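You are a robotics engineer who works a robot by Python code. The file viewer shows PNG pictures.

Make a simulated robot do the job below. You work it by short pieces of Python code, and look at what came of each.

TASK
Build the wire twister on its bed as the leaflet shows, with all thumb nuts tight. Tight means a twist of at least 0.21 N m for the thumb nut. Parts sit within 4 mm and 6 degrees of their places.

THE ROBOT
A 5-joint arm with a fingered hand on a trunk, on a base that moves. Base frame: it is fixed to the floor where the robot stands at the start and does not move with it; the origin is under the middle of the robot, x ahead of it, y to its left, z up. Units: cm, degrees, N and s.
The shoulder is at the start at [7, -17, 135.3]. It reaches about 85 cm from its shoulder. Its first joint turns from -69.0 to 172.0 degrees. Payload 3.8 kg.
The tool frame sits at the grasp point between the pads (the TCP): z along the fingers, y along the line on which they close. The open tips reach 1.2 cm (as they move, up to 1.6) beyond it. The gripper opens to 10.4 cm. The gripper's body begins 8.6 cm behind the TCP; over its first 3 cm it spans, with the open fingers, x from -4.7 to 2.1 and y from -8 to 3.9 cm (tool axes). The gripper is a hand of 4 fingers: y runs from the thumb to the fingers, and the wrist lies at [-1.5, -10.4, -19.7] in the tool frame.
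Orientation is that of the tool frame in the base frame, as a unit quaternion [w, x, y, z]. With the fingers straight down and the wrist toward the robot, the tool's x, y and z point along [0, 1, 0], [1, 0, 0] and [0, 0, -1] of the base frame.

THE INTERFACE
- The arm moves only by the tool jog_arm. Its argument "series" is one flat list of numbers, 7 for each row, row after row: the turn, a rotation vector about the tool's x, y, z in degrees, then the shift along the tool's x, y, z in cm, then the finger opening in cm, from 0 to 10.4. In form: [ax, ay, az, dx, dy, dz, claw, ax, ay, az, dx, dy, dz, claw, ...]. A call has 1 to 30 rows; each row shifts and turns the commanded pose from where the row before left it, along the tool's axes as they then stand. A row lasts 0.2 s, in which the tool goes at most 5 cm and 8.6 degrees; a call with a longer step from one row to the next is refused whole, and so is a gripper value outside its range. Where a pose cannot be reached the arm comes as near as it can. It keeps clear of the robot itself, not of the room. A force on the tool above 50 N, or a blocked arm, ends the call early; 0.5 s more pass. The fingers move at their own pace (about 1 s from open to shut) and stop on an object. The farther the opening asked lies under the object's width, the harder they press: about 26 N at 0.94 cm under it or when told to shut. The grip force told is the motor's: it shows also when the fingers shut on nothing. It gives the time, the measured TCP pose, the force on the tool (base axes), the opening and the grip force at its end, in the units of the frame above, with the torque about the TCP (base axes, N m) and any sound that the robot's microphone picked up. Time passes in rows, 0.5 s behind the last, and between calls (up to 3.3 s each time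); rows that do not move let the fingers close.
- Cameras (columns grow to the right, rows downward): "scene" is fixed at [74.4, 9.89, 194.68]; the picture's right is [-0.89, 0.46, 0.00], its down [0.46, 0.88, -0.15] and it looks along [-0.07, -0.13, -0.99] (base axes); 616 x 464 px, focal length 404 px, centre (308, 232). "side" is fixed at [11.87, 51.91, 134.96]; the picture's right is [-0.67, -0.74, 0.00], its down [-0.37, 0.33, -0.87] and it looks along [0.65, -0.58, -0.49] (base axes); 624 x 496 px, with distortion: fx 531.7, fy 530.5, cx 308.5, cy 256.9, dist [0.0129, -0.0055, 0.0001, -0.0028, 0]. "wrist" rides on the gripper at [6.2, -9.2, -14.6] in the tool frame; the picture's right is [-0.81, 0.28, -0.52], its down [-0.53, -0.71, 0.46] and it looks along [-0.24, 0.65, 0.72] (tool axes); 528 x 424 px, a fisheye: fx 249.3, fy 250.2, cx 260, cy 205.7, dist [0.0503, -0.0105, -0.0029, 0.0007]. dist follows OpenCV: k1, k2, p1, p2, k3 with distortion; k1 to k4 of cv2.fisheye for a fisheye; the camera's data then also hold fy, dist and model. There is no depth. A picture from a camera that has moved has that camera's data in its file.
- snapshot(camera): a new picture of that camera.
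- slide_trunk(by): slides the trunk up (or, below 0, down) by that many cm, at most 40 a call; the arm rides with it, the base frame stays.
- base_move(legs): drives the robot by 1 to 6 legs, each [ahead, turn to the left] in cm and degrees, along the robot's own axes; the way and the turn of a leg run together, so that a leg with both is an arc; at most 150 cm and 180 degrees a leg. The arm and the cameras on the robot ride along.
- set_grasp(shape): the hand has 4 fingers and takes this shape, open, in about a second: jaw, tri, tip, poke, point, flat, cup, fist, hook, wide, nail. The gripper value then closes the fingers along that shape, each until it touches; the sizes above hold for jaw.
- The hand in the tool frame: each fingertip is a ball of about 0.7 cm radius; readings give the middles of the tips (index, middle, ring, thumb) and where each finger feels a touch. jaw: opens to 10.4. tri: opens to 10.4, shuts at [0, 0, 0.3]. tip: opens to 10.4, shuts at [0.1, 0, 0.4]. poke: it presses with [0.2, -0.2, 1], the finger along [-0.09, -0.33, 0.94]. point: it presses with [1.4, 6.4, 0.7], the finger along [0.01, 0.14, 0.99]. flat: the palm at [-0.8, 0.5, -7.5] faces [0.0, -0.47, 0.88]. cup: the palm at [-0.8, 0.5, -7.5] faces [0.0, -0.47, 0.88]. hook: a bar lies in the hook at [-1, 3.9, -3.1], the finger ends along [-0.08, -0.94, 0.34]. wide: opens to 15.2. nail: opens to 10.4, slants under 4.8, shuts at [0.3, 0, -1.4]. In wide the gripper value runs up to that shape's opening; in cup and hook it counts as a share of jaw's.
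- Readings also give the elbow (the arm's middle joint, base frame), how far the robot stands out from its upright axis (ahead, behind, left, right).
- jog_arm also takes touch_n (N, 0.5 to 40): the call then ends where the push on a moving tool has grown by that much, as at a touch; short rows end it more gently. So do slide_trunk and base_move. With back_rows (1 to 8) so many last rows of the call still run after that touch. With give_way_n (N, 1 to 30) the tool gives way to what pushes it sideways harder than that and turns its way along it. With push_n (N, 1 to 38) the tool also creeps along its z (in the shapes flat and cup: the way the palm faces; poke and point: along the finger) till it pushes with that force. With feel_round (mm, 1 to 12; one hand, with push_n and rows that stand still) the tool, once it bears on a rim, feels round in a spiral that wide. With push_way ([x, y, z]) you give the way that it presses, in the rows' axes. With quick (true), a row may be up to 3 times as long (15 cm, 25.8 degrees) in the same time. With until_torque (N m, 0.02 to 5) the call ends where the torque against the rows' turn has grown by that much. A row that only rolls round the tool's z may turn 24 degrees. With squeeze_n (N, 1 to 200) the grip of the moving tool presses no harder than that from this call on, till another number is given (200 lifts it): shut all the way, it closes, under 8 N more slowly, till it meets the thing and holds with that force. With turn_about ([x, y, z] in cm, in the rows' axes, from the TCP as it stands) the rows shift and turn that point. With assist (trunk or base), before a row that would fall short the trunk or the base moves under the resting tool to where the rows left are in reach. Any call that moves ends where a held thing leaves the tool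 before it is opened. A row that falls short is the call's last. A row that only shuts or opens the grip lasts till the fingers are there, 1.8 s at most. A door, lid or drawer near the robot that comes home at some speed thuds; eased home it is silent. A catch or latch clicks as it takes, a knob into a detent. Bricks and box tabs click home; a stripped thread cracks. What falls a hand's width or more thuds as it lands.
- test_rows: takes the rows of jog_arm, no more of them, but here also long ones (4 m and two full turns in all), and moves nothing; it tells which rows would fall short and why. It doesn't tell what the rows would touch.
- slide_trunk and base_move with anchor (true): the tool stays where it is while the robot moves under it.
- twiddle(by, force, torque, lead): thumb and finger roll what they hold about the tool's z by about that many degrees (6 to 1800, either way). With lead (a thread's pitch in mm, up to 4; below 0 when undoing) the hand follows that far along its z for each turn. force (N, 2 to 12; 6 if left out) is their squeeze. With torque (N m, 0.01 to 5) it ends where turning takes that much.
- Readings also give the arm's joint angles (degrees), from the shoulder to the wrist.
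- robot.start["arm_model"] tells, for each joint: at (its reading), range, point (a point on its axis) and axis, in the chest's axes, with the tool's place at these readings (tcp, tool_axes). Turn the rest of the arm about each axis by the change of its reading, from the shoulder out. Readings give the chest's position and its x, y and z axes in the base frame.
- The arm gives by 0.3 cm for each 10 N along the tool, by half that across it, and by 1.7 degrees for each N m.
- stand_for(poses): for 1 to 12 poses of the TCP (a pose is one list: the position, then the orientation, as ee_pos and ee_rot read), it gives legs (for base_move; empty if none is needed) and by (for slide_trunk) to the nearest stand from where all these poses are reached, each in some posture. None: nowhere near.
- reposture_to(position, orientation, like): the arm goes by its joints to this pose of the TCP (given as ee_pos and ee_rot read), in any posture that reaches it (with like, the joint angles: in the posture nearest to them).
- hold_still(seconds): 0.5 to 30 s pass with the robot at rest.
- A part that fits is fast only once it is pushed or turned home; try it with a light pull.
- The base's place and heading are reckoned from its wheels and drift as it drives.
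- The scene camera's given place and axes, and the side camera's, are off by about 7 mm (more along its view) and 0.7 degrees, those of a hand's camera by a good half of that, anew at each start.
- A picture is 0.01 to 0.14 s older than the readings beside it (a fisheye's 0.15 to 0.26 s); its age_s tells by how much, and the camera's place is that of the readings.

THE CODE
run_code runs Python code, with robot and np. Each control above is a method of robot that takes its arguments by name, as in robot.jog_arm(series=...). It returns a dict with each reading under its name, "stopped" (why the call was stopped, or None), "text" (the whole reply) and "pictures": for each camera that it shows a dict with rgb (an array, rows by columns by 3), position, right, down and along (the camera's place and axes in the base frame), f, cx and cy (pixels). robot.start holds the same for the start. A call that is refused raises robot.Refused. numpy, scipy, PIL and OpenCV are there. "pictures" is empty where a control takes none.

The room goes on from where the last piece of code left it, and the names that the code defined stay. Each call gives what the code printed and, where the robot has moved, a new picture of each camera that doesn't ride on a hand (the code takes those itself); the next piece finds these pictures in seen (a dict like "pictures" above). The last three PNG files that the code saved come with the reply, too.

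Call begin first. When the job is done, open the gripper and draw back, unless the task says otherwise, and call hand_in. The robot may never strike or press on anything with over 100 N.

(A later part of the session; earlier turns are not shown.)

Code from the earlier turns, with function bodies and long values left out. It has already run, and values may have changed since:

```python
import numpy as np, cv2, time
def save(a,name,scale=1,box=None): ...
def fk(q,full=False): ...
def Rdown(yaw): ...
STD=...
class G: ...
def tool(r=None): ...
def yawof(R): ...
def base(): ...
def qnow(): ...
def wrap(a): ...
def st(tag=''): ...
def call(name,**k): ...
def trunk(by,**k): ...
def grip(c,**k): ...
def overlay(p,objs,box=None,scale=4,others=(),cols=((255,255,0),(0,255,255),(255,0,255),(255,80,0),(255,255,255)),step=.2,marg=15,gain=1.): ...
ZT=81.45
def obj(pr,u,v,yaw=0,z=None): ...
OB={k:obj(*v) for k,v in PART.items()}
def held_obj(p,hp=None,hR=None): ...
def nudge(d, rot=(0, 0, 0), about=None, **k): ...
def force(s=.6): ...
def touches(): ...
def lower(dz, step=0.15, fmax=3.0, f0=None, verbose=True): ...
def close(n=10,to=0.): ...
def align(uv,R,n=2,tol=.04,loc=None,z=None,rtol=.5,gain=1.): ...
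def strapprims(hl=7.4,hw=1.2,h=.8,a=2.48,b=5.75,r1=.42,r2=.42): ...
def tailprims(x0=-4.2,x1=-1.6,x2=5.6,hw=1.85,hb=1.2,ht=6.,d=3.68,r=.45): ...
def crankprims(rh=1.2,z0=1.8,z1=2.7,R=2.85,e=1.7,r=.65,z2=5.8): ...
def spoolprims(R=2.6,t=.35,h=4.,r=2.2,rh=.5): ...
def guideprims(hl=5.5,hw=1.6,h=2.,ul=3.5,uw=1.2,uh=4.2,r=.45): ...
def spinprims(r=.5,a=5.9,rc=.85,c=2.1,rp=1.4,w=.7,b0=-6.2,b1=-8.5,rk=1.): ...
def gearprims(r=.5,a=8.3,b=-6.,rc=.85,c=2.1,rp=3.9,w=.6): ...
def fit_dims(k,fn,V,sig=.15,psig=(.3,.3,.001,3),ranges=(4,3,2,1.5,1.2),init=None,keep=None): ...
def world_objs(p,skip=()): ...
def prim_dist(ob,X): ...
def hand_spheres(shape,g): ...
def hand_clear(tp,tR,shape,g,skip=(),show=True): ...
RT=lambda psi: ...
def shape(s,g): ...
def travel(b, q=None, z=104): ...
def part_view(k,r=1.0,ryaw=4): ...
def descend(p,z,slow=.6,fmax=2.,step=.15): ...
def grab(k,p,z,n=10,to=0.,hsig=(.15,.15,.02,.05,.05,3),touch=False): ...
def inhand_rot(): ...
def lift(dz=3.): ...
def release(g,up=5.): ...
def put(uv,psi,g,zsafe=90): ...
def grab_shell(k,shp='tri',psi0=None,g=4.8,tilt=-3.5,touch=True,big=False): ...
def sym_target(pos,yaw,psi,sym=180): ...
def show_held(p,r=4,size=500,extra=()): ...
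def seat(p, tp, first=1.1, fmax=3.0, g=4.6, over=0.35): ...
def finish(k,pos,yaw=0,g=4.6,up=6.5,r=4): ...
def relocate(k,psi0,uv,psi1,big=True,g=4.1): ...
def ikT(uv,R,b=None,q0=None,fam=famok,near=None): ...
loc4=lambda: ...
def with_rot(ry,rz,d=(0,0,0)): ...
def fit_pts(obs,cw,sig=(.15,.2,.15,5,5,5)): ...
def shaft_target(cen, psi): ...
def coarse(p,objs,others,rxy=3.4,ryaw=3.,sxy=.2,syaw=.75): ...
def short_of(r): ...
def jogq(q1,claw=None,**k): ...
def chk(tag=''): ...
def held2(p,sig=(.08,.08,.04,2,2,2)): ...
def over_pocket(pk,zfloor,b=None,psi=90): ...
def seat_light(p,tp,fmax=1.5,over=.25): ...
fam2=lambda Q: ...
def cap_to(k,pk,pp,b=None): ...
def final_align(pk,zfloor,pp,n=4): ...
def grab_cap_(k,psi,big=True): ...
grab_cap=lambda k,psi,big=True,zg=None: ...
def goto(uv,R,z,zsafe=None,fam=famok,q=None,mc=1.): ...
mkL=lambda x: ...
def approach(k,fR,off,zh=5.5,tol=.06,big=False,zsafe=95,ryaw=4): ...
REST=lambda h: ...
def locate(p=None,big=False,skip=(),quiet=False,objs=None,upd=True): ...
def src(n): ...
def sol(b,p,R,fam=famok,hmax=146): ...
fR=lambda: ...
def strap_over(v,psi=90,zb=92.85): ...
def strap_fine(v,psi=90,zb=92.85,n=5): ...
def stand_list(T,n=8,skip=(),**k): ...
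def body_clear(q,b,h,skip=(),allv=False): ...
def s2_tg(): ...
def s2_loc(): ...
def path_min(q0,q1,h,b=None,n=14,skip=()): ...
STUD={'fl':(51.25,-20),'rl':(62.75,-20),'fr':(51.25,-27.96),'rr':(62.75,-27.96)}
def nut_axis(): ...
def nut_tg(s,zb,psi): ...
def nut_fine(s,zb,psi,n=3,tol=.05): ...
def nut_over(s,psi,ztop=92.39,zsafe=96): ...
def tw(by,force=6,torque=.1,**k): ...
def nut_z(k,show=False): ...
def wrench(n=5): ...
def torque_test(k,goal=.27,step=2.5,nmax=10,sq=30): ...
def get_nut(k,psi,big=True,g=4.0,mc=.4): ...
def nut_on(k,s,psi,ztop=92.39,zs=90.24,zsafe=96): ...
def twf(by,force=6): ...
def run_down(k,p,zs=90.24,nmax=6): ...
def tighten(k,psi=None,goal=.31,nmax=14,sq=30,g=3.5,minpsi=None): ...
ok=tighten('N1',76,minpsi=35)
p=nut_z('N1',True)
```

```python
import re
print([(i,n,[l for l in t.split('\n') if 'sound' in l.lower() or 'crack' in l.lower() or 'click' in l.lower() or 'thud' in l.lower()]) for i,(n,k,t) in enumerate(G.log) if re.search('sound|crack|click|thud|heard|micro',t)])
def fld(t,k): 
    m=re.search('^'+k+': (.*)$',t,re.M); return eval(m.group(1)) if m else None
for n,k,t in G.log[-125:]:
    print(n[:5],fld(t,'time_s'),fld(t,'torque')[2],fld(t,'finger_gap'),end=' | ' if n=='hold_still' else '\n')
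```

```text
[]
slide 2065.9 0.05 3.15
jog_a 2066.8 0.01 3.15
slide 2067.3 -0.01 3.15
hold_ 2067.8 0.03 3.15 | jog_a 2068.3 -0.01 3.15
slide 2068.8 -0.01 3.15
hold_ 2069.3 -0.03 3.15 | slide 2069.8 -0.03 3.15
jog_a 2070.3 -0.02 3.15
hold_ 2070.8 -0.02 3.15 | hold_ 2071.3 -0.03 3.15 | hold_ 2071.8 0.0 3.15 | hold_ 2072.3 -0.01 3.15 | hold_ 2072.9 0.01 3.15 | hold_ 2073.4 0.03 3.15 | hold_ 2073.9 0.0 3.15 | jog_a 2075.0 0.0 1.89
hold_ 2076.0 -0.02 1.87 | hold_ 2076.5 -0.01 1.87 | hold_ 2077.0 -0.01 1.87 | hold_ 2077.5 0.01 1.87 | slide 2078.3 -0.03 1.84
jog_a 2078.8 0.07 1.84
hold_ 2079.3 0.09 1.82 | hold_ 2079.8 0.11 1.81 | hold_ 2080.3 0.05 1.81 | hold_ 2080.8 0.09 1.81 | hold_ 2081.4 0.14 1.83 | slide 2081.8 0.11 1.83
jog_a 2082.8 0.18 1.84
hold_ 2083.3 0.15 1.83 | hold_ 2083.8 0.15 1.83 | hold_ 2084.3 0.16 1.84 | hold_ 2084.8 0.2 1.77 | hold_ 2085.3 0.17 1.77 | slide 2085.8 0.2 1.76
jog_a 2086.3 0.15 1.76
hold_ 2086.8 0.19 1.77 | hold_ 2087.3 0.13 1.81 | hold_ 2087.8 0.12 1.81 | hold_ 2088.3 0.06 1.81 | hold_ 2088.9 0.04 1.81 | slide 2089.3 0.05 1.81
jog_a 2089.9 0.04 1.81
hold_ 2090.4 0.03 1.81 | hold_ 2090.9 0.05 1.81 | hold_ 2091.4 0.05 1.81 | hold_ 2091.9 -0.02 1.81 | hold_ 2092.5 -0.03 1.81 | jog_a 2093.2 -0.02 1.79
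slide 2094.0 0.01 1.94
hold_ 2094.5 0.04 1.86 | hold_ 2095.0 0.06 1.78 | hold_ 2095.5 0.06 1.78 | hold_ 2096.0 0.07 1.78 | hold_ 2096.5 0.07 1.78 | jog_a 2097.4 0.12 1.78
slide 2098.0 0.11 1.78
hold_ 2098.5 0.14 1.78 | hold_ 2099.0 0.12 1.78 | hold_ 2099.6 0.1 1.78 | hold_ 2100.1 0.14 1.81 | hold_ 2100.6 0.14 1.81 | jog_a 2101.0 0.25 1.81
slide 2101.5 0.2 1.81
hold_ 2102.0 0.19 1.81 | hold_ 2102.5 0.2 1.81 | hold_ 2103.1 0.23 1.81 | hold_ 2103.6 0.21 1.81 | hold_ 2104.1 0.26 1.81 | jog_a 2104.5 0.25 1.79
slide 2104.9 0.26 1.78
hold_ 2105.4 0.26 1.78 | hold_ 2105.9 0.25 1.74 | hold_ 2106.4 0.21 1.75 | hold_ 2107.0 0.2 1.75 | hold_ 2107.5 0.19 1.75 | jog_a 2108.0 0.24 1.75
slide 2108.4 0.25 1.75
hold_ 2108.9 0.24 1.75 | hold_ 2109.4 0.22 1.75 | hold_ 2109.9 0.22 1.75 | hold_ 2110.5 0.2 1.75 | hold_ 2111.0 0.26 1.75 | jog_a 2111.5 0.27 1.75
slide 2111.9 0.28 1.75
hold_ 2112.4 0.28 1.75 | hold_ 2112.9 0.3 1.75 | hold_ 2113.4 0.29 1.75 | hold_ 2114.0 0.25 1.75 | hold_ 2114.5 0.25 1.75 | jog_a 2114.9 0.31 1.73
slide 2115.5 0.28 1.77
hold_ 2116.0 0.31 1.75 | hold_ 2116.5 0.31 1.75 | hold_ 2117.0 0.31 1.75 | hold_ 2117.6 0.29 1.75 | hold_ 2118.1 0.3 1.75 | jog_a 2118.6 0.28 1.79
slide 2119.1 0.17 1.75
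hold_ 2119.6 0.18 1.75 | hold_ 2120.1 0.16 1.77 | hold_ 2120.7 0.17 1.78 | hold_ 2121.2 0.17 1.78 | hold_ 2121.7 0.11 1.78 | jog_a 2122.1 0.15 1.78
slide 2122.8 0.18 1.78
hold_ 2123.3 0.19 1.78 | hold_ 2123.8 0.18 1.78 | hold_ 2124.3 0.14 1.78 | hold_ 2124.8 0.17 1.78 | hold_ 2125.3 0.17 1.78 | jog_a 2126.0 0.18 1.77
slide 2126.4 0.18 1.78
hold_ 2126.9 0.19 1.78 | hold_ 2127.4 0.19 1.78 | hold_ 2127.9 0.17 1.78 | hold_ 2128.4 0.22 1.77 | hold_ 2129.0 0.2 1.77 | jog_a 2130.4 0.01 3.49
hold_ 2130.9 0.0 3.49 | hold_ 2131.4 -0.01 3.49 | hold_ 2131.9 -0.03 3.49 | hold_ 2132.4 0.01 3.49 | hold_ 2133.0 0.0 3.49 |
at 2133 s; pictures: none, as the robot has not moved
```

```python
def snd(n0): return [l for n,k,t in G.log[n0:] for l in t.split('\n') if re.search('sound|crack|click|thud|heard',l)]
def tighten(k,psi=None,goal=.3,nmax=12,sq=30,g=3.5,minpsi=None):
    n0=len(G.log); grip(g); s=OB[k][1]; loc=lambda:locate(quiet=True,skip=[k])
    if psi is not None:
        a=wrap(psi-yawof(tool()[1])); n=int(abs(a)/6)+1
        for i in range(n): nudge([0,0,0],(0,0,a/n))
    R=Rdown(yawof(tool()[1])); p=align(s[:2],R,3,tol=.06,z=s[2]+1.42,loc=loc); print('  free',touches().get('touch'))
    F0,M0=wrench(6); G.claw=0.; call('jog_arm',series=[0]*7,squeeze_n=sq); F,M=wrench(1); y0=yawof(tool()[1]); m=(M-M0)[2]; log=['0:%.2f'%m]; ok=False
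    for i in range(nmax):
        nudge([0,0,0],(0,0,-(5 if m<.1 else 3.5 if m<.2 else 2.5))); F,M=wrench(2); m=(M-M0)[2]; log.append('%.0f:%.2f'%(wrap(y0-yawof(tool()[1])),m))
        if m>goal-.02:
            F,M=wrench(4); m=(M-M0)[2]; log.append('(%.3f)'%m)
            if m>goal-.02: ok=True; break
        if np.abs(F-F0).max()>12 or (minpsi is not None and yawof(tool()[1])<minpsi): break
    print('  turn:Mz',' '.join(log),'F',(F-F0).round(1),touches(),'gap',G.r['finger_gap']); grip(g); F,M=wrench(4); print('  open M',(M-M0).round(3),touches(),'sounds',snd(n0)); return ok
OB['N1']=obj(OB['N1'][0],62.82,-27.95,0,90.28)
ok=tighten('N1',74,minpsi=36); print(ok); p=nut_z('N1',True)
```

```text
align (0.08 -0.11) (-0.04 0.08) (-0.03 -0.02) rot [ 0.14 -0.05  0.04] z 91.58 inl 0.76
  free None
  turn:Mz 0:0.09 5:0.24 8:0.12 11:0.14 15:0.18 18:0.20 20:0.26 22:0.33 (0.343) F [ 6.7 -8.4  2.3] {'touch': [[0.12, 1.2, 0.26], None, None, [0.25, -1.46, 0.2]]} gap 2.0
  open M [ 0.01 -0.01 -0.01] {} sounds []
True
  fit6 N1 [-0.   -0.01  0.07 -0.02 -0.15 -0.  ] sd [0.02 0.02 0.04 0.44 0.42 0.01] inl 0.82 n 64
   N1 [ 62.82 -27.96  90.35] tool [ 63.17 -28.06  91.54]
at 2171 s; pictures: scene, side, a.png
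```

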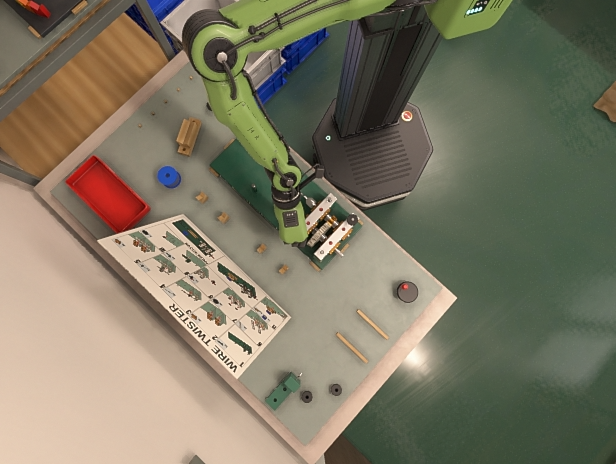

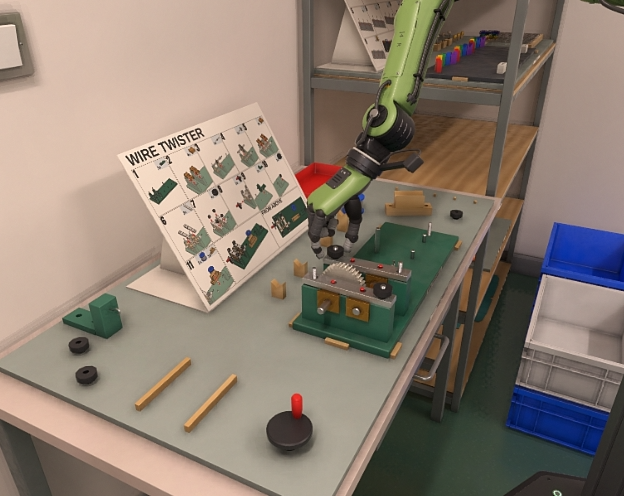

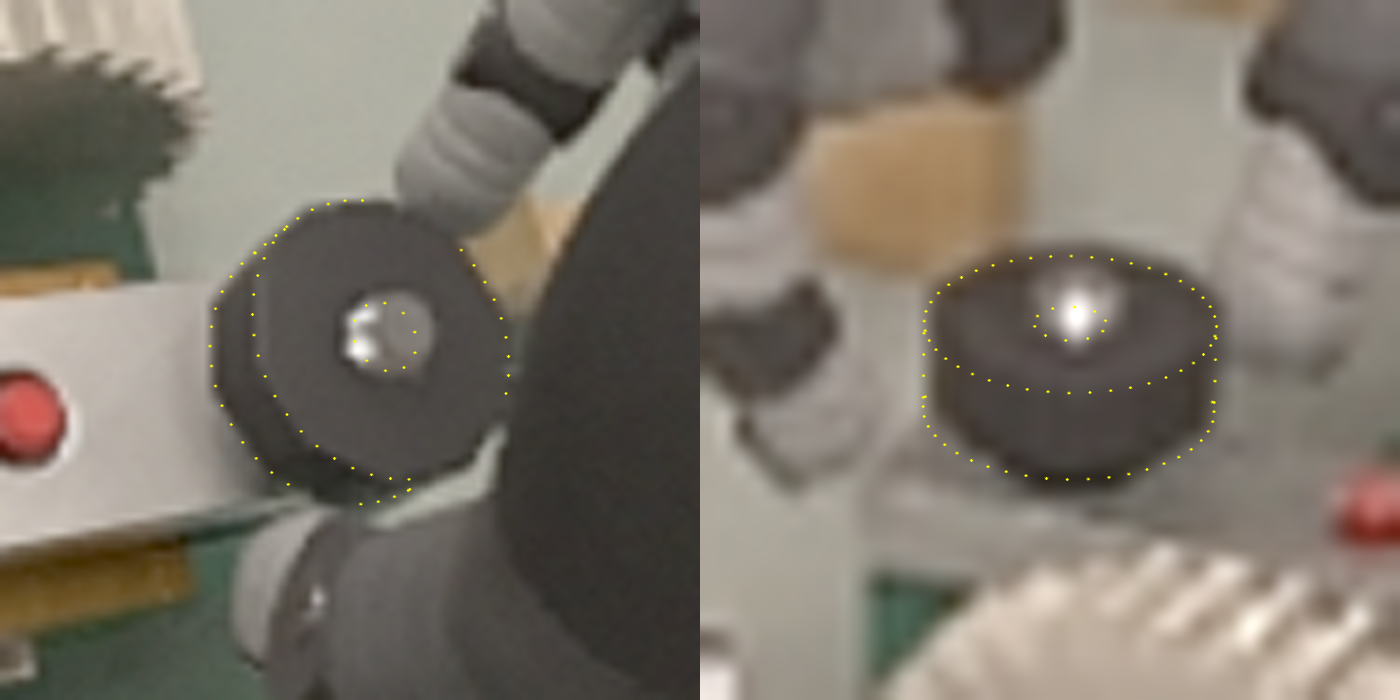

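```python
trunk(1); trunk(9)
for k in ('N3','N4'):
    for psi in (-30,-15,0,15,30,45,60,90): print(k,psi,end=''); hand_clear(OB[k][1]+[0,0,1.4],Rdown(psi),'tip',4.0,[k])
for psi in (20,35,50,65,100,115,130,145): print('rl',psi,end=''); hand_clear(np.array([*STUD['rl'],91.66]),Rdown(psi),'tip',3.5)
```

```text
N3 -30  clear [('N4', 2.28), ('T', 4.99), ('R1', 6.7)]
N3 -15  clear [('N4', 2.61), ('T', 4.72), ('R1', 6.34)]
N3 0  clear [('N4', 3.26), ('T', 4.9), ('R1', 6.23)]
N3 15  clear [('N4', 4.01), ('T', 5.49), ('R1', 6.34)]
N3 30  clear [('N4', 4.21), ('T', 6.07), ('R1', 6.68)]
N3 45  clear [('N4', 4.62), ('T', 6.24), ('R1', 7.23)]
N3 60  clear [('N4', 4.79), ('T', 6.46), ('R1', 7.94)]
N3 90  clear [('N4', 4.4), ('T', 5.25), ('leaf', 7.49)]
N4 -30  clear [('T', -0.68), ('N3', 2.41), ('leafstand', 12.82)]
N4 -15  clear [('T', -0.12), ('N3', 2.71), ('R1', 12.67)]
N4 0  clear [('T', 0.24), ('N3', 3.3), ('leaf', 12.31)]
N4 15  clear [('T', 0.45), ('N3', 4.06), ('leaf', 10.55)]
N4 30  clear [('T', 0.71), ('N3', 4.87), ('leaf', 8.27)]
N4 45  clear [('T', 0.45), ('N3', 5.65), ('leaf', 5.74)]
N4 60  clear [('T', -0.58), ('leaf', 3.59), ('N3', 5.96)]
N4 90  clear [('T', -1.26), ('leaf', 2.37), ('N3', 4.41)]
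rl 20  clear [('S1', 0.32), ('U1', 0.39), ('bed', 1.39)]
rl 35  clear [('S1', 0.33), ('SH2', 0.94), ('U1', 0.94)]
rl 50  clear [('S1', 0.43), ('SH2', 0.47), ('U1', 1.26)]
rl 65  clear [('SH2', 0.25), ('S1', 0.63), ('U1', 1.34)]
rl 100  clear [('SH2', 0.7), ('S1', 0.75), ('bed', 1.39)]
rl 115  clear [('S1', 0.61), ('SH2', 1.2), ('U1', 1.29)]
rl 130  clear [('S1', 0.41), ('U1', 1.22), ('bed', 1.39)]
rl 145  clear [('S1', 0.28), ('U1', 0.94), ('bed', 1.33)]
at 2174 s; pictures: scene, side
```

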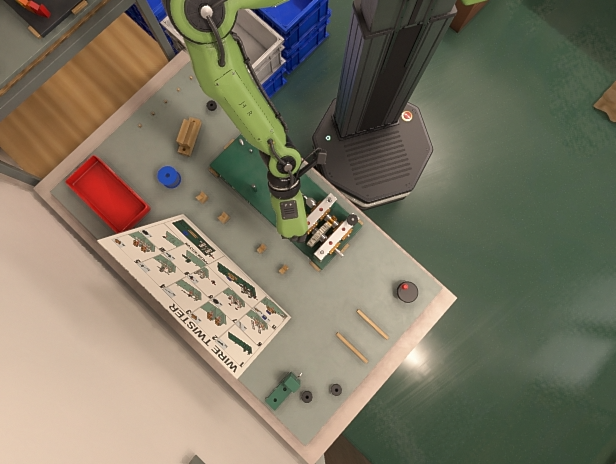

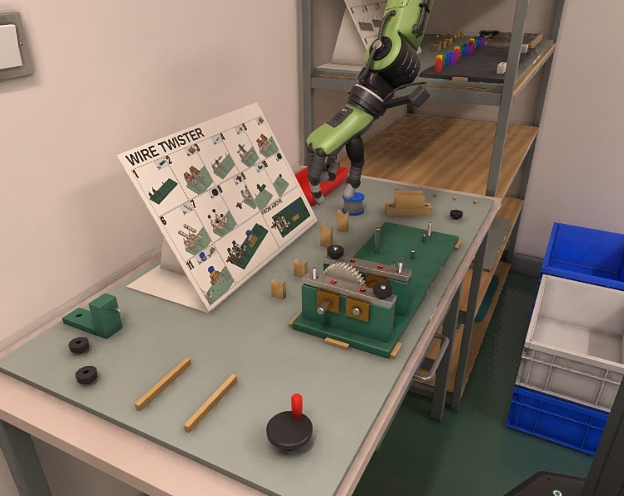

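```python
for psi in (0,20,40,60,80):
    s=sol(base(),OB['N5'][1]+[0,0,1.4],Rdown(psi),hmax=150); print('N5 from here',psi,None if s[0] is None else (s[0].round(),int(s[1]),int(s[2])))
for psi in (0,30,60):
    print('N5',psi); stand_list([(OB['N5'][1]+[0,0,1.4],Rdown(psi))],3,skip=['table','N5'],hmax=134)
print('N3'); stand_list([(OB['N3'][1]+[0,0,1.4],Rdown(60))],3,skip=['table','N3'],hmax=132)
print('rl 100-140'); stand_list([(np.array([*STUD['rl'],91.7]),Rdown(a)) for a in (100,135)],3,skip=['table','S1','bed'],hmax=136)
print('rl 25-60'); stand_list([(np.array([*STUD['rl'],91.7]),Rdown(a)) for a in (25,60)],3,skip=['table','S1','bed'],hmax=136)
```

```text
N5 from here 0 None
N5 from here 20 None
N5 from here 40 (array([-40.,  40.,  20.,  51.,  54.]), 145, 3)
N5 from here 60 (array([-53.,  46.,  34.,  57.,  46.]), 139, 11)
N5 from here 80 (array([-64.,  54.,  41.,  64.,  36.]), 134, 2)
N5 0
[-13. -36.  50.] base clear 29.2 [([-52, 68, 52, 8, 109], 133, 13, '2.0 GU')]
[ -1. -39.  30.] base clear 24.9 [([-52, 76, 91, -19, 100], 132, 13, '2.0 GU')]
[ -7. -27.  40.] base clear 30.3 [([-51, 70, 50, 15, 102], 132, 14, '2.0 GU')]
N5 30
[-10. -36.  50.] base clear 29.2 [([-49, 65, 40, 37, 81], 132, 14, '2.3 GU')]
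[-16. -45.  60.] base clear 19.2 [([-48, 64, 38, 33, 87], 133, 13, '2.3 GU')]
[  2. -42.  30.] base clear 21.9 [([-53, 74, 88, 2, 74], 133, 12, '2.3 GU')]
N5 60
[-10. -48.  60.] base clear 16.2 [([-53, 64, 42, 48, 64], 133, 12, '2.5 rack')]
[  5. -39.  10.] base clear 21.8 [([-54, 109, 92, 27, 68], 121, 12, '2.3 rack')]
[-16. -57.  50.] base clear 8.2 [([-54, 88, 64, 32, 79], 125, 12, '2.4 rack')]
N3
[ 11. -18.  60.] base clear 12.7 [([-53, 130, 65, 25, 130], 105, 12, '5.4 N4')]
[ 8. -6. 60.] base clear 11.9 [([-53, 115, 61, 29, 115], 110, 12, '5.4 N4')]
[ 14. -18.  90.] base clear 10.6 [([-54, 81, 58, 15, 105], 127, 12, '5.4 N4')]
rl 100-140
[  5. -39.  60.] base clear 18.9 [([-49, 114, 95, 20, 83], 125, 16, '1.2 SH2'), ([-50, 124, 82, 53, 62], 120, 15, '1.7 U1')]
[ 14. -33.  50.] base clear 9.3 [([-47, 119, 116, 6, 80], 125, 18, '1.2 SH2'), ([-48, 130, 105, 36, 59], 121, 17, '1.7 U1')]
[ 11. -48.  70.] base clear 14.1 [([-50, 111, 102, 6, 88], 128, 16, '1.2 SH2'), ([-51, 120, 90, 39, 66], 124, 15, '1.7 U1')]
rl 25-60
[ 8. -6. 30.] base clear 11.3 [([-54, 106, 116, -29, 110], 131, 12, '1.1 U1'), ([-52, 105, 104, 4, 81], 131, 13, '0.6 SH2')]
[-4.  6. 40.] base clear 21.8 [([-54, 89, 74, 7, 101], 135, 12, '1.1 U1'), ([-54, 94, 59, 43, 78], 130, 12, '0.6 SH2')]
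[-1.  0. 20.] base clear 18.6 [([-51, 128, 98, -4, 124], 122, 15, '1.1 U1'), ([-41, 127, 85, 35, 97], 113, 19, '0.6 SH2')]
at 2174 s; pictures: none, as the robot has not moved
```

```python
stand_list([(OB['N5'][1]+[0,0,1.4],Rdown(50)),(np.array([*STUD['fr'],91.7]),Rdown(85)),(np.array([*STUD['fr'],91.7]),Rdown(50))],4,skip=['table','N5','S2','bed'],hmax=134); st()
```

```text
[ -4. -36.  50.] base clear 27.3 [([-53, 63, 39, 51, 63], 133, 12, '3.2 GU'), ([-51, 109, 106, 6, 81], 129, 15, '2.4 U2'), ([-53, 111, 118, -28, 111], 129, 12, '2.0 U2')]
[-16. -42.  50.] base clear 23.2 [([-53, 79, 39, 51, 79], 123, 12, '3.2 GU'), ([-42, 127, 81, 34, 101], 113, 19, '2.4 U2'), ([-53, 129, 94, -4, 129], 123, 12, '2.0 U2')]
[ -4. -27.  30.] base clear 27.9 [([-55, 87, 45, 57, 71], 121, 10, '3.2 GU'), ([-37, 131, 108, 22, 90], 115, 15, '2.4 U2'), ([-44, 132, 120, -14, 117], 120, 15, '2.0 U2')]
[  5. -18.  20.] base clear 19.1 [([-57, 90, 40, 67, 65], 118, 9, '3.2 GU'), ([-44, 126, 119, 13, 74], 122, 21, '2.4 U2'), ([-46, 122, 132, -21, 99], 123, 12, '2.0 U2')]
 p [ 63.26 -28.13 101.52] yaw 51.6 tilt [ 0.1 -0.1] base [  4.9 -38.8  59.5] h 144.0 q [-54  98 108 -22 104] F [0.6 0.3 0.5] M [-0.01  0.03  0.03] gap 3.72 grip 0.1
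at 2174 s; pictures: none, as the robot has not moved
```

```python
travel((-5,-37,49),z=103); p=locate(big=True); print(base())
print([ (None if s[0] is None else (s[0].round().tolist(),int(s[1]),int(s[2]))) for s in [sol(base(),OB['N5'][1]+[0,0,1.4],Rdown(50)),sol(base(),[*STUD['fr'],91.7],Rdown(70))]])
shape('tip',4.0); print(goto(OB['N5'][1],Rdown(50),94,zsafe=96,mc=3)); p=locate(big=True,skip=['N5']); p=part_view('N5',1.,0); st()
save(overlay(p,[OB[k] for k in ('N5','SP','GU','bed')],(0,0,528,424),2),'a.png')
```

```text
drove to [ -5.2 -37.2  48.7]
  loc d [-0.06  0.24 -0.12  0.25 -0.05  0.13] sd [0.02 0.02 0.03] inl 0.82 n 1030
[ -5.27 -37.1   48.76]
[([-53.0, 66.0, 43.0, 48.0, 65.0], 132, 12), ([-49.0, 113.0, 110.0, -7.0, 97.0], 127, 16)]
(3.363358388288532, 'rack')
  loc d [-0.09  0.1   0.08 -0.06 -0.22 -0.23] sd [0.03 0.02 0.04] inl 0.86 n 597
  found N5 [ 52.08 -73.23  81.45] yaw -0.0 inl 0.91 n 61
 p [ 52.   -72.76  94.08] yaw 49.6 tilt [ 0.1 -0.2] base [ -5.3 -36.7  48.6] h 144.1 q [-53  66  43  47  65] F [-0.5 -0.5 -0.1] M [ 0.02 -0.02  0.01] gap 4.03 grip 0.1 {'mean force': [-0.26, -0.13, -0.04]}
at 2187 s; pictures: scene, side, a.png
```

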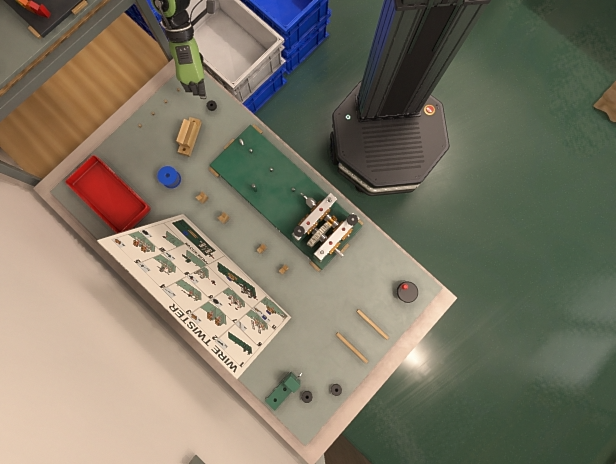

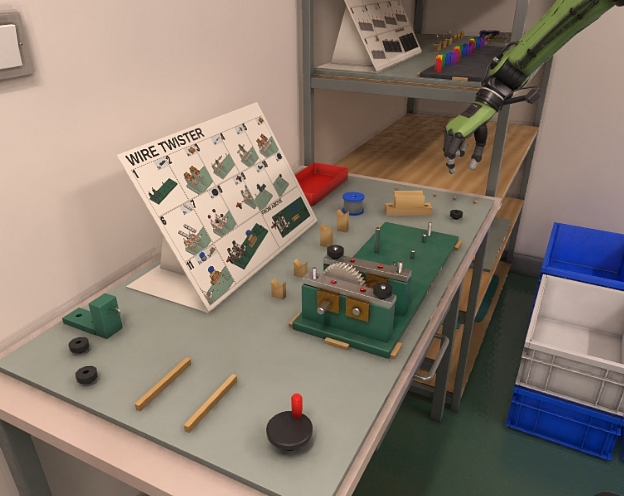

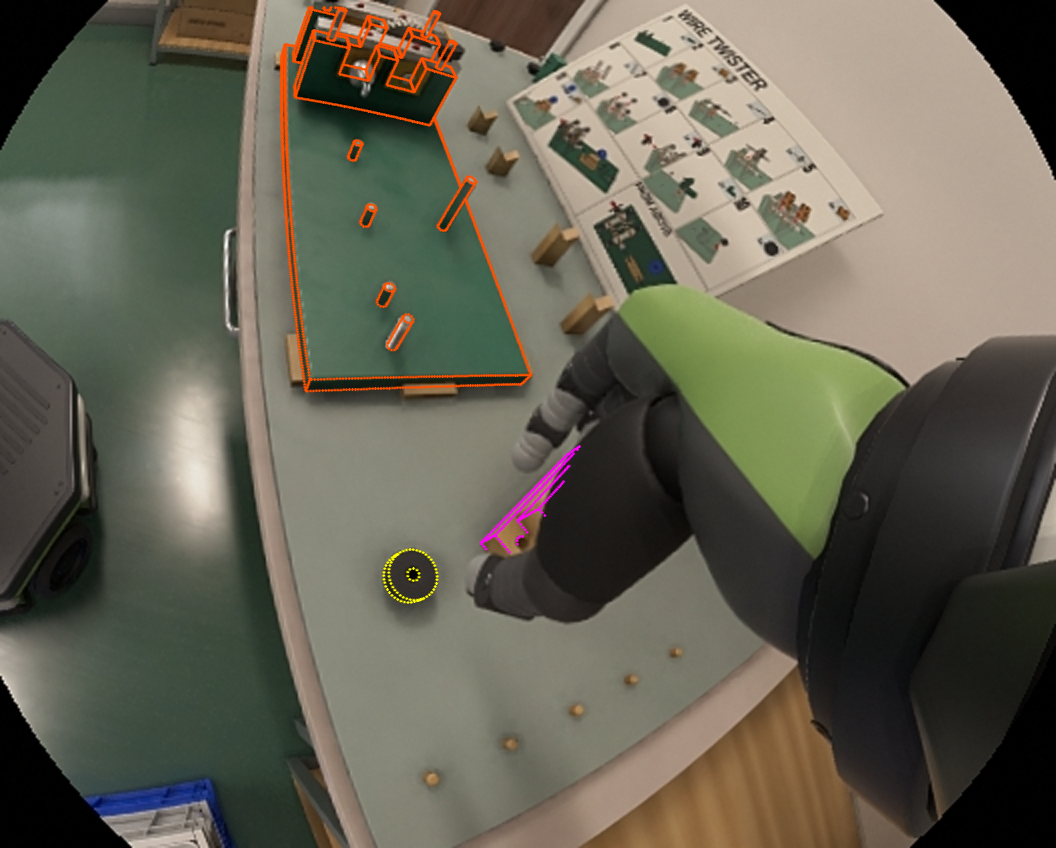

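```python
p=get_nut('N5',50,big=False)
assert G.r.get('touch') and G.r['finger_gap']>2
q0=qnow(); tp,tR=nut_tg(STUD['fr'],92.8,70); q1=ikT(tp,tR); print([round(148.6+fk(q0+(q1-q0)*t)[0][2],1) for t in np.linspace(0,1,8)])
p=nut_on('N5',STUD['fr'],70,zsafe=98)
```

```text
align (0.13 -0.40) (-0.03 0.02) rot [-0.1   0.07 -0.14] z 94.22 inl 0.86
  found N5 [ 52.06 -73.23  81.45] yaw -0.0 inl 0.96 n 64
  align (-0.12 0.11) (-0.05 0.02) rot [-0.3  -0.19 -0.26] z 87.80 inl 0.87
  clear [('GU', 3.02), ('bed', 8.8), ('SP', 17.17)]
  lower 0.15:-0.2 0.30:-0.1 0.45:0.0 0.60:-0.1 f [ 0.1  0.3 -0.1] z 82.69
  closed gap 2.43 grip 7.9 F [-0.1 -0.1 -0. ] {'touch': [[0.05, 1.43, 0.4], None, None, [0.08, -1.44, 0.27]]} [[0.03, 1.84, 0.44], [-0.78, -0.31, -5.73], [-2.51, -0.5, -6.56], [0.04, -1.87, 0.24]]
  held d [-0.05  0.04 -0.   -0.   -0.   -0.  ] sd [0.01 0.02 0.02 0.05 0.05 0.01] inl 0.76 n 36
  in hand [ 0.02 -0.05  1.4 ] [-0.2 -0.1 39.7]
  lifted, load [-0.2 -0.   0. ] gap 2.43 {'touch': [[-0.06, 1.46, 0.38], None, None, [0.09, -1.41, 0.41]]}
  held d [-0.04 -0.   -0.   -0.54 -1.7  -0.  ] sd [0.04 0.05 0.04 1.75 1.44 0.01] inl 0.83 n 37
[-0.02 -0.05  1.4 ] [-0.9 -1.8 39.7]
[np.float64(99.4), np.float64(100.9), np.float64(102.7), np.float64(104.8), np.float64(106.8), np.float64(108.8), np.float64(110.7), np.float64(112.5)]
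(4.719793156356223, 'bed')
  loc d [-0.2  -0.15  0.07 -0.13 -0.17  0.02] sd [0.02 0.01 0.04] inl 0.81 n 541
  align (0.00 0.27) (0.04 0.05) rot [ 0.09  0.18 -0.15] z 98.07 inl 0.81
  held d [0.05 0.03 0.   1.37 0.87 0.  ] sd [0.03 0.04 0.04 1.22 1.08 0.01] inl 0.64 n 35
  nut off [-0.06  0.08] z 92.70 tilt [-0.9  1.2] hp [ 0.03 -0.02  1.4 ] 2.38
  align (0.06 -0.07) (0.02 -0.08) (-0.04 0.15) (-0.10 -0.10) (0.06 0.05) rot [ 0.03  0.17 -0.18] z 94.15 inl 0.82
  held d [-0.02 -0.01  0.   -0.22  0.96  0.  ] sd [0.03 0.04 0.03 1.15 1.05 0.01] inl 0.69 n 38
  nut off [-0.03 -0.06] z 92.76 tilt [-0.   0.7] hp [ 0.01 -0.02  1.4 ] 2.41
  align (0.03 0.05) (0.04 0.00) (-0.06 -0.05) (0.02 0.03) rot [-0.09  0.17 -0.21] z 94.17 inl 0.81
  held d [ 0.01  0.    0.   -0.09  0.06  0.  ] sd [0.03 0.04 0.03 1.17 1.06 0.01] inl 0.76 n 40
  nut off [-0.03 -0.02] z 92.77 tilt [-0.   0.5] hp [ 0.01 -0.02  1.4 ] 2.41
  lower 1.08:0.0 1.20:-0.3 1.32:-0.0 1.44:-0.1 1.56:0.3 1.68:-1.6 1.80:1.6 f [-1.  -0.   1.6] z 92.38
  held d [ 0.05  0.02  0.04  0.78 -1.02 -0.  ] sd [0.03 0.04 0.04 1.29 1.23 0.01] inl 0.78 n 48
  nut at [ 51.18 -27.94  90.99] above seat 0.75 [-0.68  1.7 ] {'touch': [[-0.02, 1.4, 0.45], None, None, [0.06, -1.36, 0.33]]}
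at 2263 s; pictures: scene, side, a.png
```

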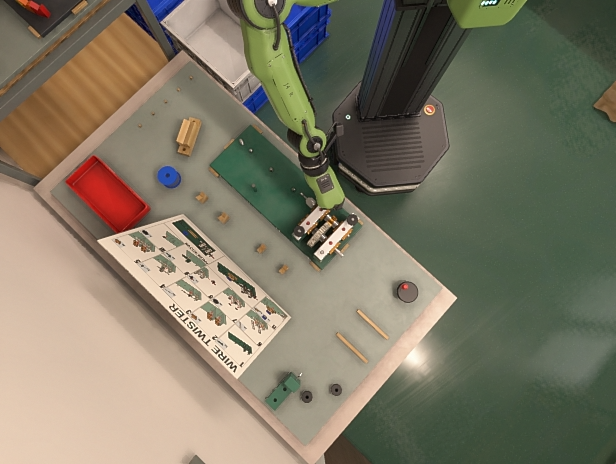

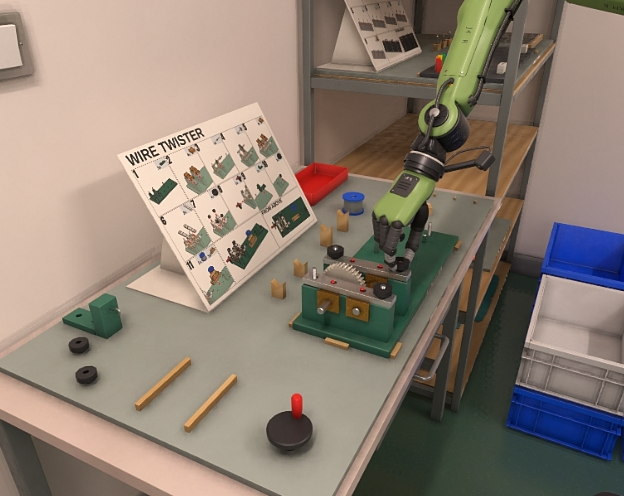

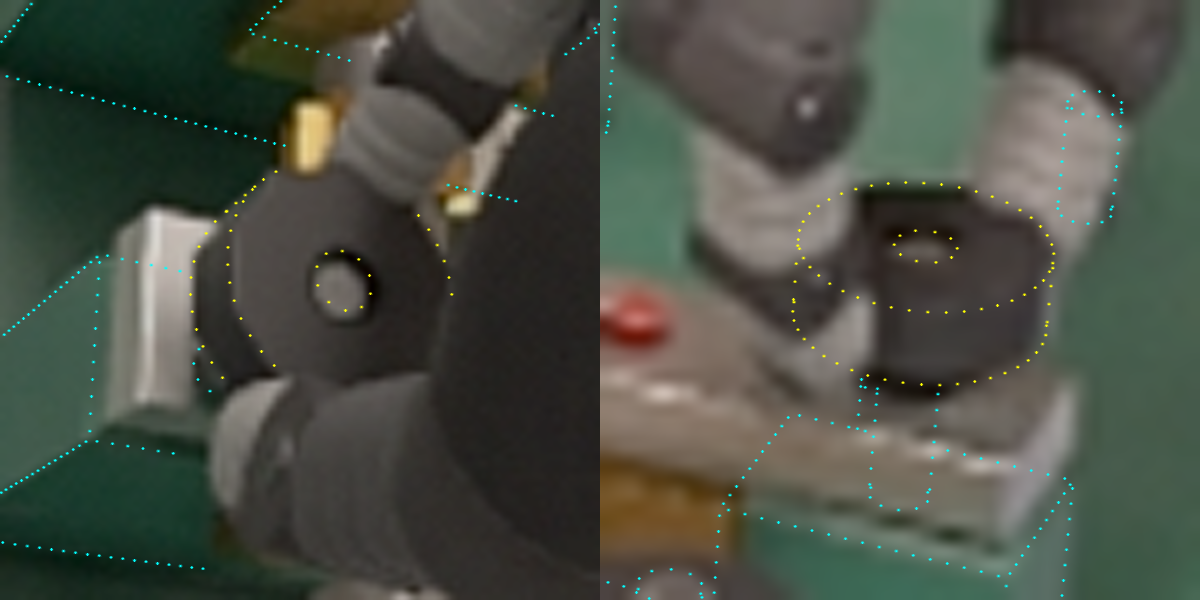

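```python
p=run_down('N5',p)
ok=tighten('N5',90,minpsi=45); print(ok); p=nut_z('N5',True)
```

```text
tw {'fingers rolled': 358.0, 'strokes': 9} M [-0.01, 0.01, 0.02] F [-0.3, 0.1, -0.4] gap 3.08 yaw 70 t 2281.1
  fit6 N5 [-0.01 -0.   -0.15  0.03 -0.05  0.  ] sd [0.02 0.02 0.03 0.44 0.43 0.01] inl 0.86 n 64
   N5 [ 51.18 -27.95  90.84] tool [ 51.25 -27.97  92.4 ]
  tw {'fingers rolled': 360.0, 'strokes': 11} M [0.05, -0.03, 0.03] F [-0.5, 0.7, 0.0] gap 2.75 yaw 70 t 2306.8
  fit6 N5 [-0.01 -0.01 -0.13  0.08 -0.    0.  ] sd [0.02 0.02 0.04 0.44 0.44 0.01] inl 0.79 n 53
   N5 [ 51.16 -27.95  90.71] tool [ 51.24 -28.    92.17]
  tw {'stopped': 'it turns too hard, or the strokes slip, at about 0.13 N m', 'fingers rolled': 344.0, 'strokes': 10} M [-0.02, -0.02, -0.04] F [0.5, 0.0, 0.2] gap 3.23 yaw 70 t 2330.3
  fit6 N5 [ 0.   -0.   -0.26  0.14  0.02  0.  ] sd [0.02 0.02 0.04 0.43 0.43 0.01] inl 0.80 n 58
   N5 [ 51.17 -27.96  90.45] tool [ 51.2 -28.   92. ]
  align (-0.20 0.01) (0.02 -0.05) rot [-0.05 -0.13  0.16] z 91.89 inl 0.76
  free None
  turn:Mz 0:0.06 5:0.11 8:0.11 11:0.12 15:0.12 19:0.13 22:0.11 25:0.16 29:0.15 33:0.10 36:0.15 39:0.21 42:0.17 F [ 0.4 -0.9 -5.4] {'touch': [[-0.01, 1.41, 0.36], None, None, [0.2, -1.39, 0.35]]} gap 1.71
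  open M [-0.02  0.01 -0.  ] {} sounds []
False
  fit6 N5 [ 0.    0.02  0.07 -0.02 -0.12 -0.  ] sd [0.02 0.02 0.04 0.44 0.43 0.01] inl 0.81 n 61
   N5 [ 51.17 -27.94  90.52] tool [ 51.15 -27.97  92.19]
at 2376 s; pictures: scene, side, a.png
```

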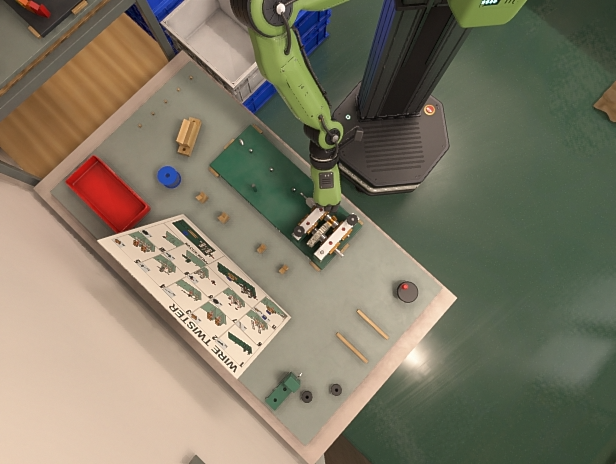

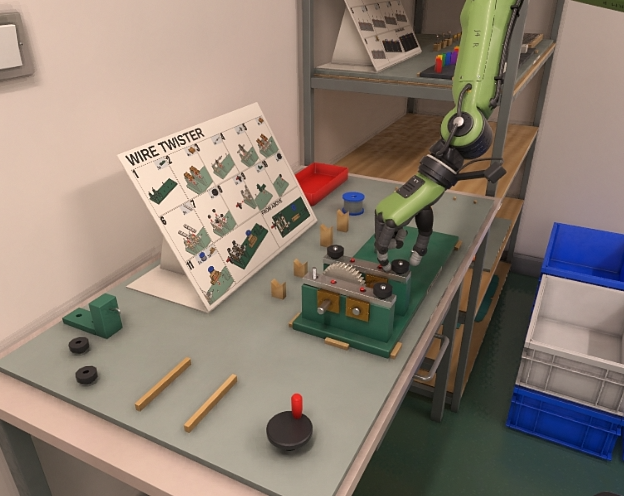

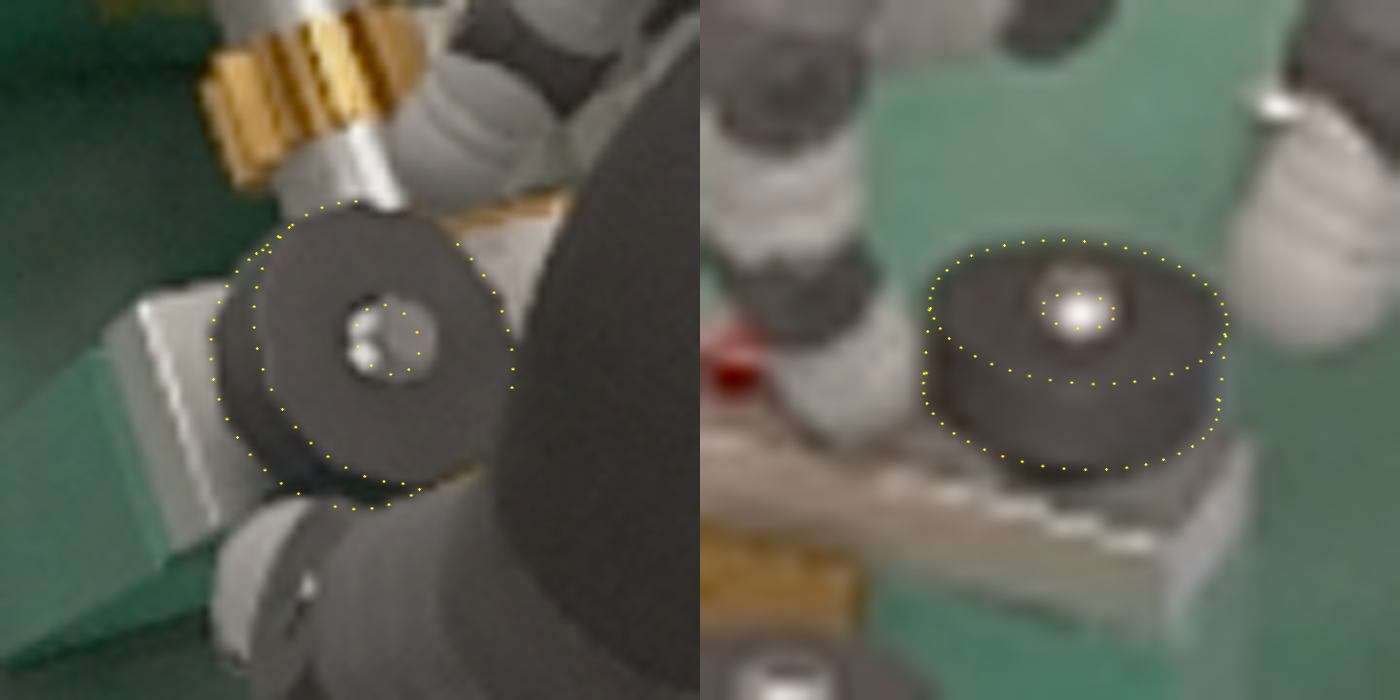

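```python
def tighten(k,psi=None,goal=.3,nmax=12,sq=30,g=3.5,minpsi=None,zoff=1.42):
    n0=len(G.log); grip(g); s=OB[k][1]; loc=lambda:locate(quiet=True,skip=[k])
    if psi is not None:
        a=wrap(psi-yawof(tool()[1])); n=int(abs(a)/6)+1
        for i in range(n): nudge([0,0,0],(0,0,a/n))
    R=Rdown(yawof(tool()[1])); p=align(s[:2],R,3,tol=.06,z=s[2]+zoff,loc=loc); print('  free',touches().get('touch'))
    F0,M0=wrench(6); G.claw=0.; call('jog_arm',series=[0]*7,squeeze_n=sq); F,M=wrench(1); y0=yawof(tool()[1]); m=(M-M0)[2]; log=['0:%.2f'%m]; ok=False
    for i in range(nmax):
        f=F-F0; d=np.where(np.abs(f)>1.5,f*[.018,.018,.025],0).clip(-.15,.15)
        nudge(d,(0,0,-(5 if m<.1 else 3.5 if m<.2 else 2.5))); F,M=wrench(2); m=(M-M0)[2]; log.append('%.0f:%.2f[%.0f]'%(wrap(y0-yawof(tool()[1])),m,np.linalg.norm(F-F0)))
        if m>goal-.02:
            F,M=wrench(4); m=(M-M0)[2]; log.append('(%.3f)'%m)
            if m>goal-.02: ok=True; break
        if np.abs(F-F0).max()>12 or (minpsi is not None and yawof(tool()[1])<minpsi): break
    print('  turn:Mz',' '.join(log),'F',(F-F0).round(1),touches(),'gap',G.r['finger_gap']); grip(g); F,M=wrench(4); print('  open M',(M-M0).round(3),touches(),'sounds',snd(n0)); return ok
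OB['N5']=obj(OB['N5'][0],51.18,-27.95,0,90.4)
for i in range(4): nudge([0,0,0],(0,0,6))
p=align(OB['N5'][1],Rdown(yawof(tool()[1])),3,tol=.06,z=90.4+1.42,loc=lambda:locate(quiet=True,skip=['N5']))
r=twf(180,10); p=nut_z('N5')
ok=tighten('N5',90,minpsi=45); print(ok); p=nut_z('N5',True)
```

```text
align (0.19 0.10) (-0.00 -0.10) (-0.01 0.01) rot [0.07 0.32 0.17] z 91.87 inl 0.78
  tw {'stopped': 'it turns too hard, or the strokes slip, at about 0.43 N m', 'fingers rolled': 60.0, 'strokes': 2} M [-0.01, 0.01, -0.01] F [-0.3, -0.4, 0.3] gap 3.3 yaw 71 t 2392.6
  fit6 N5 [ 0.    0.    0.04  0.05 -0.02 -0.  ] sd [0.02 0.02 0.04 0.44 0.44 0.01] inl 0.78 n 53
   N5 [ 51.18 -27.95  90.44] tool [ 51.19 -27.99  91.87]
  align (-0.08 0.02) (0.07 0.02) (-0.03 -0.02) rot [-0.06  0.16 -0.14] z 91.89 inl 0.78
  free None
  turn:Mz 0:-0.05 5:-0.02[2] 10:0.13[3] 13:0.21[2] 16:0.29[2] (0.319) F [0.7 1.9 1.3] {'touch': [[-0.07, 1.28, 0.41], None, None, [0.04, -1.34, 0.19]]} gap 2.06
  open M [ 0.01 -0.01 -0.  ] {} sounds []
True
  fit6 N5 [-0.    0.   -0.01  0.01  0.04  0.  ] sd [0.02 0.02 0.04 0.43 0.43 0.01] inl 0.86 n 59
   N5 [ 51.18 -27.95  90.42] tool [ 51.13 -27.99  91.89]
at 2424 s; pictures: scene, side, a.png
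```

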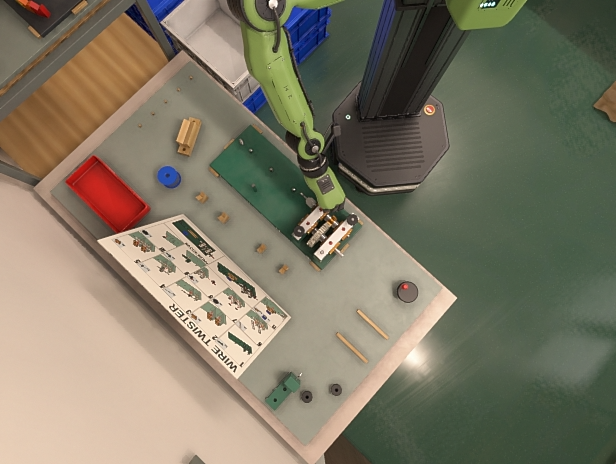

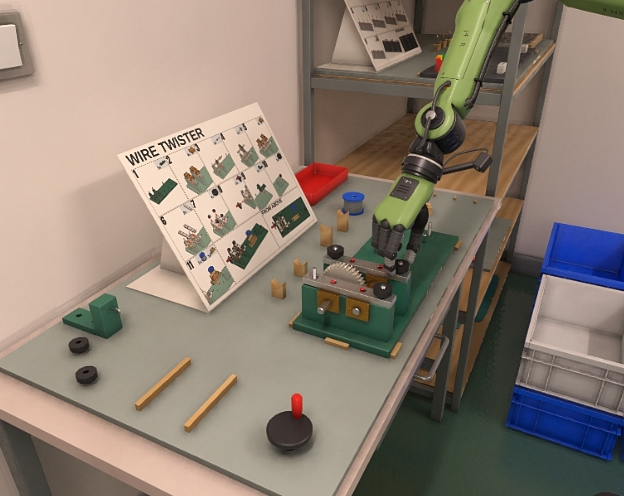

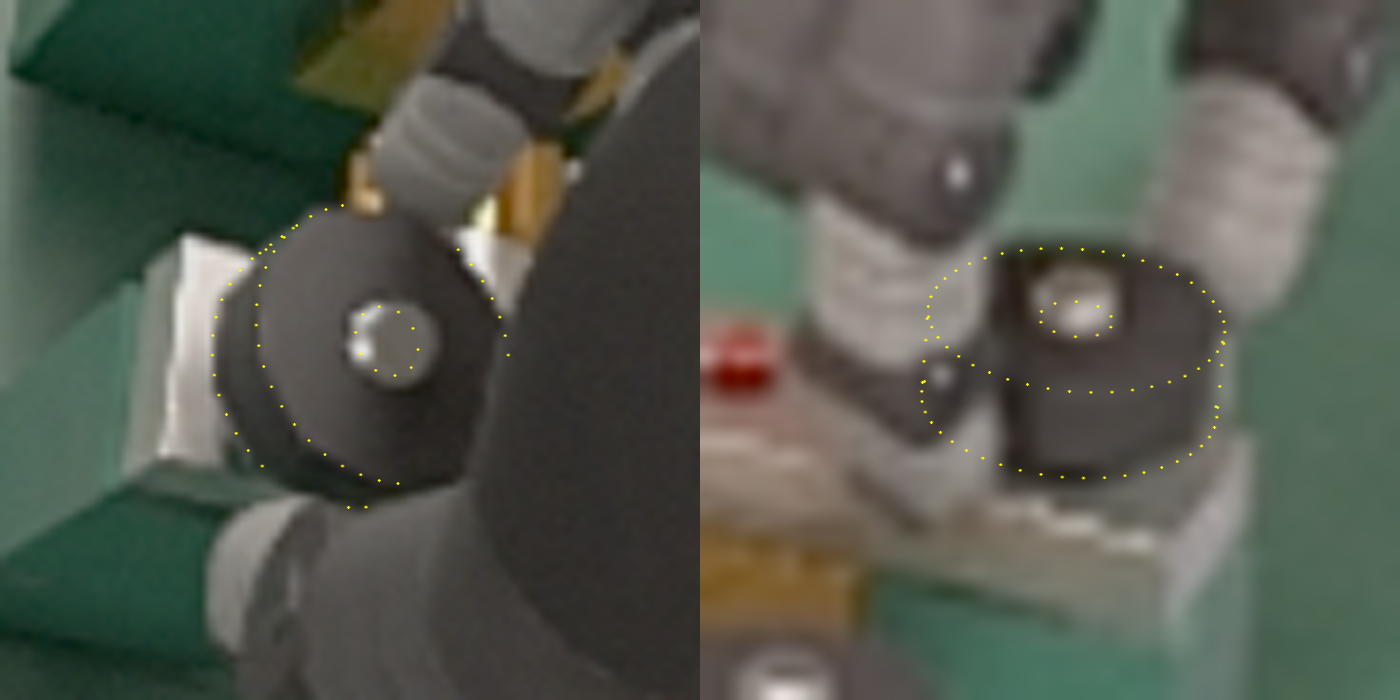

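```python
trunk(1); trunk(10)
for pn in (90,75,60):
    print(pn); stand_list([(OB['N3'][1]+[0,0,1.4],Rdown(pn))]+[(np.array([*STUD['rl'],91.7]),Rdown(a)) for a in (100,125)],2,skip=['table','S1','bed','N3'],hmax=137)
for pn in (30,45):
    print(pn); stand_list([(OB['N3'][1]+[0,0,1.4],Rdown(pn))]+[(np.array([*STUD['rl'],91.7]),Rdown(a)) for a in (30,60)],2,skip=['table','S1','bed','N3'],hmax=137)
```

```text
90
75
60
[ 20. -39.  70.] base clear 5.1 [([-62, 144, 62, 17, 153], 107, 2, '5.4 N4'), ([-56, 92, 118, -10, 68], 135, 9, '1.2 SH2'), ([-59, 103, 110, 10, 56], 134, 6, '2.1 SH2')]
30
[11. 30. 30.] base clear 9.8 [([-53, 120, 66, 24, 120], 109, 12, '4.9 N4'), ([-53, 76, 47, 43, 76], 136, 12, '1.3 U1'), ([-58, 85, 35, 73, 60], 128, 7, '0.6 SH2')]
[23. 39. 10.] base clear 5.1 [([-44, 130, 84, 22, 115], 105, 16, '4.9 N4'), ([-55, 88, 54, 48, 72], 132, 10, '1.3 U1'), ([-60, 98, 40, 78, 55], 123, 5, '0.6 SH2')]
45
[14. 33. 30.] base clear 8.1 [([-50, 114, 62, 38, 102], 109, 16, '5.3 N4'), ([-53, 73, 41, 49, 73], 136, 12, '1.3 U1'), ([-59, 83, 28, 80, 58], 127, 6, '0.6 SH2')]
[23. 39. 20.] base clear 6.1 [([-49, 113, 76, 30, 93], 113, 16, '5.3 N4'), ([-55, 76, 42, 54, 68], 135, 11, '1.3 U1'), ([-62, 86, 29, 83, 52], 125, 4, '0.6 SH2')]
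at 2426 s; pictures: scene, side
```

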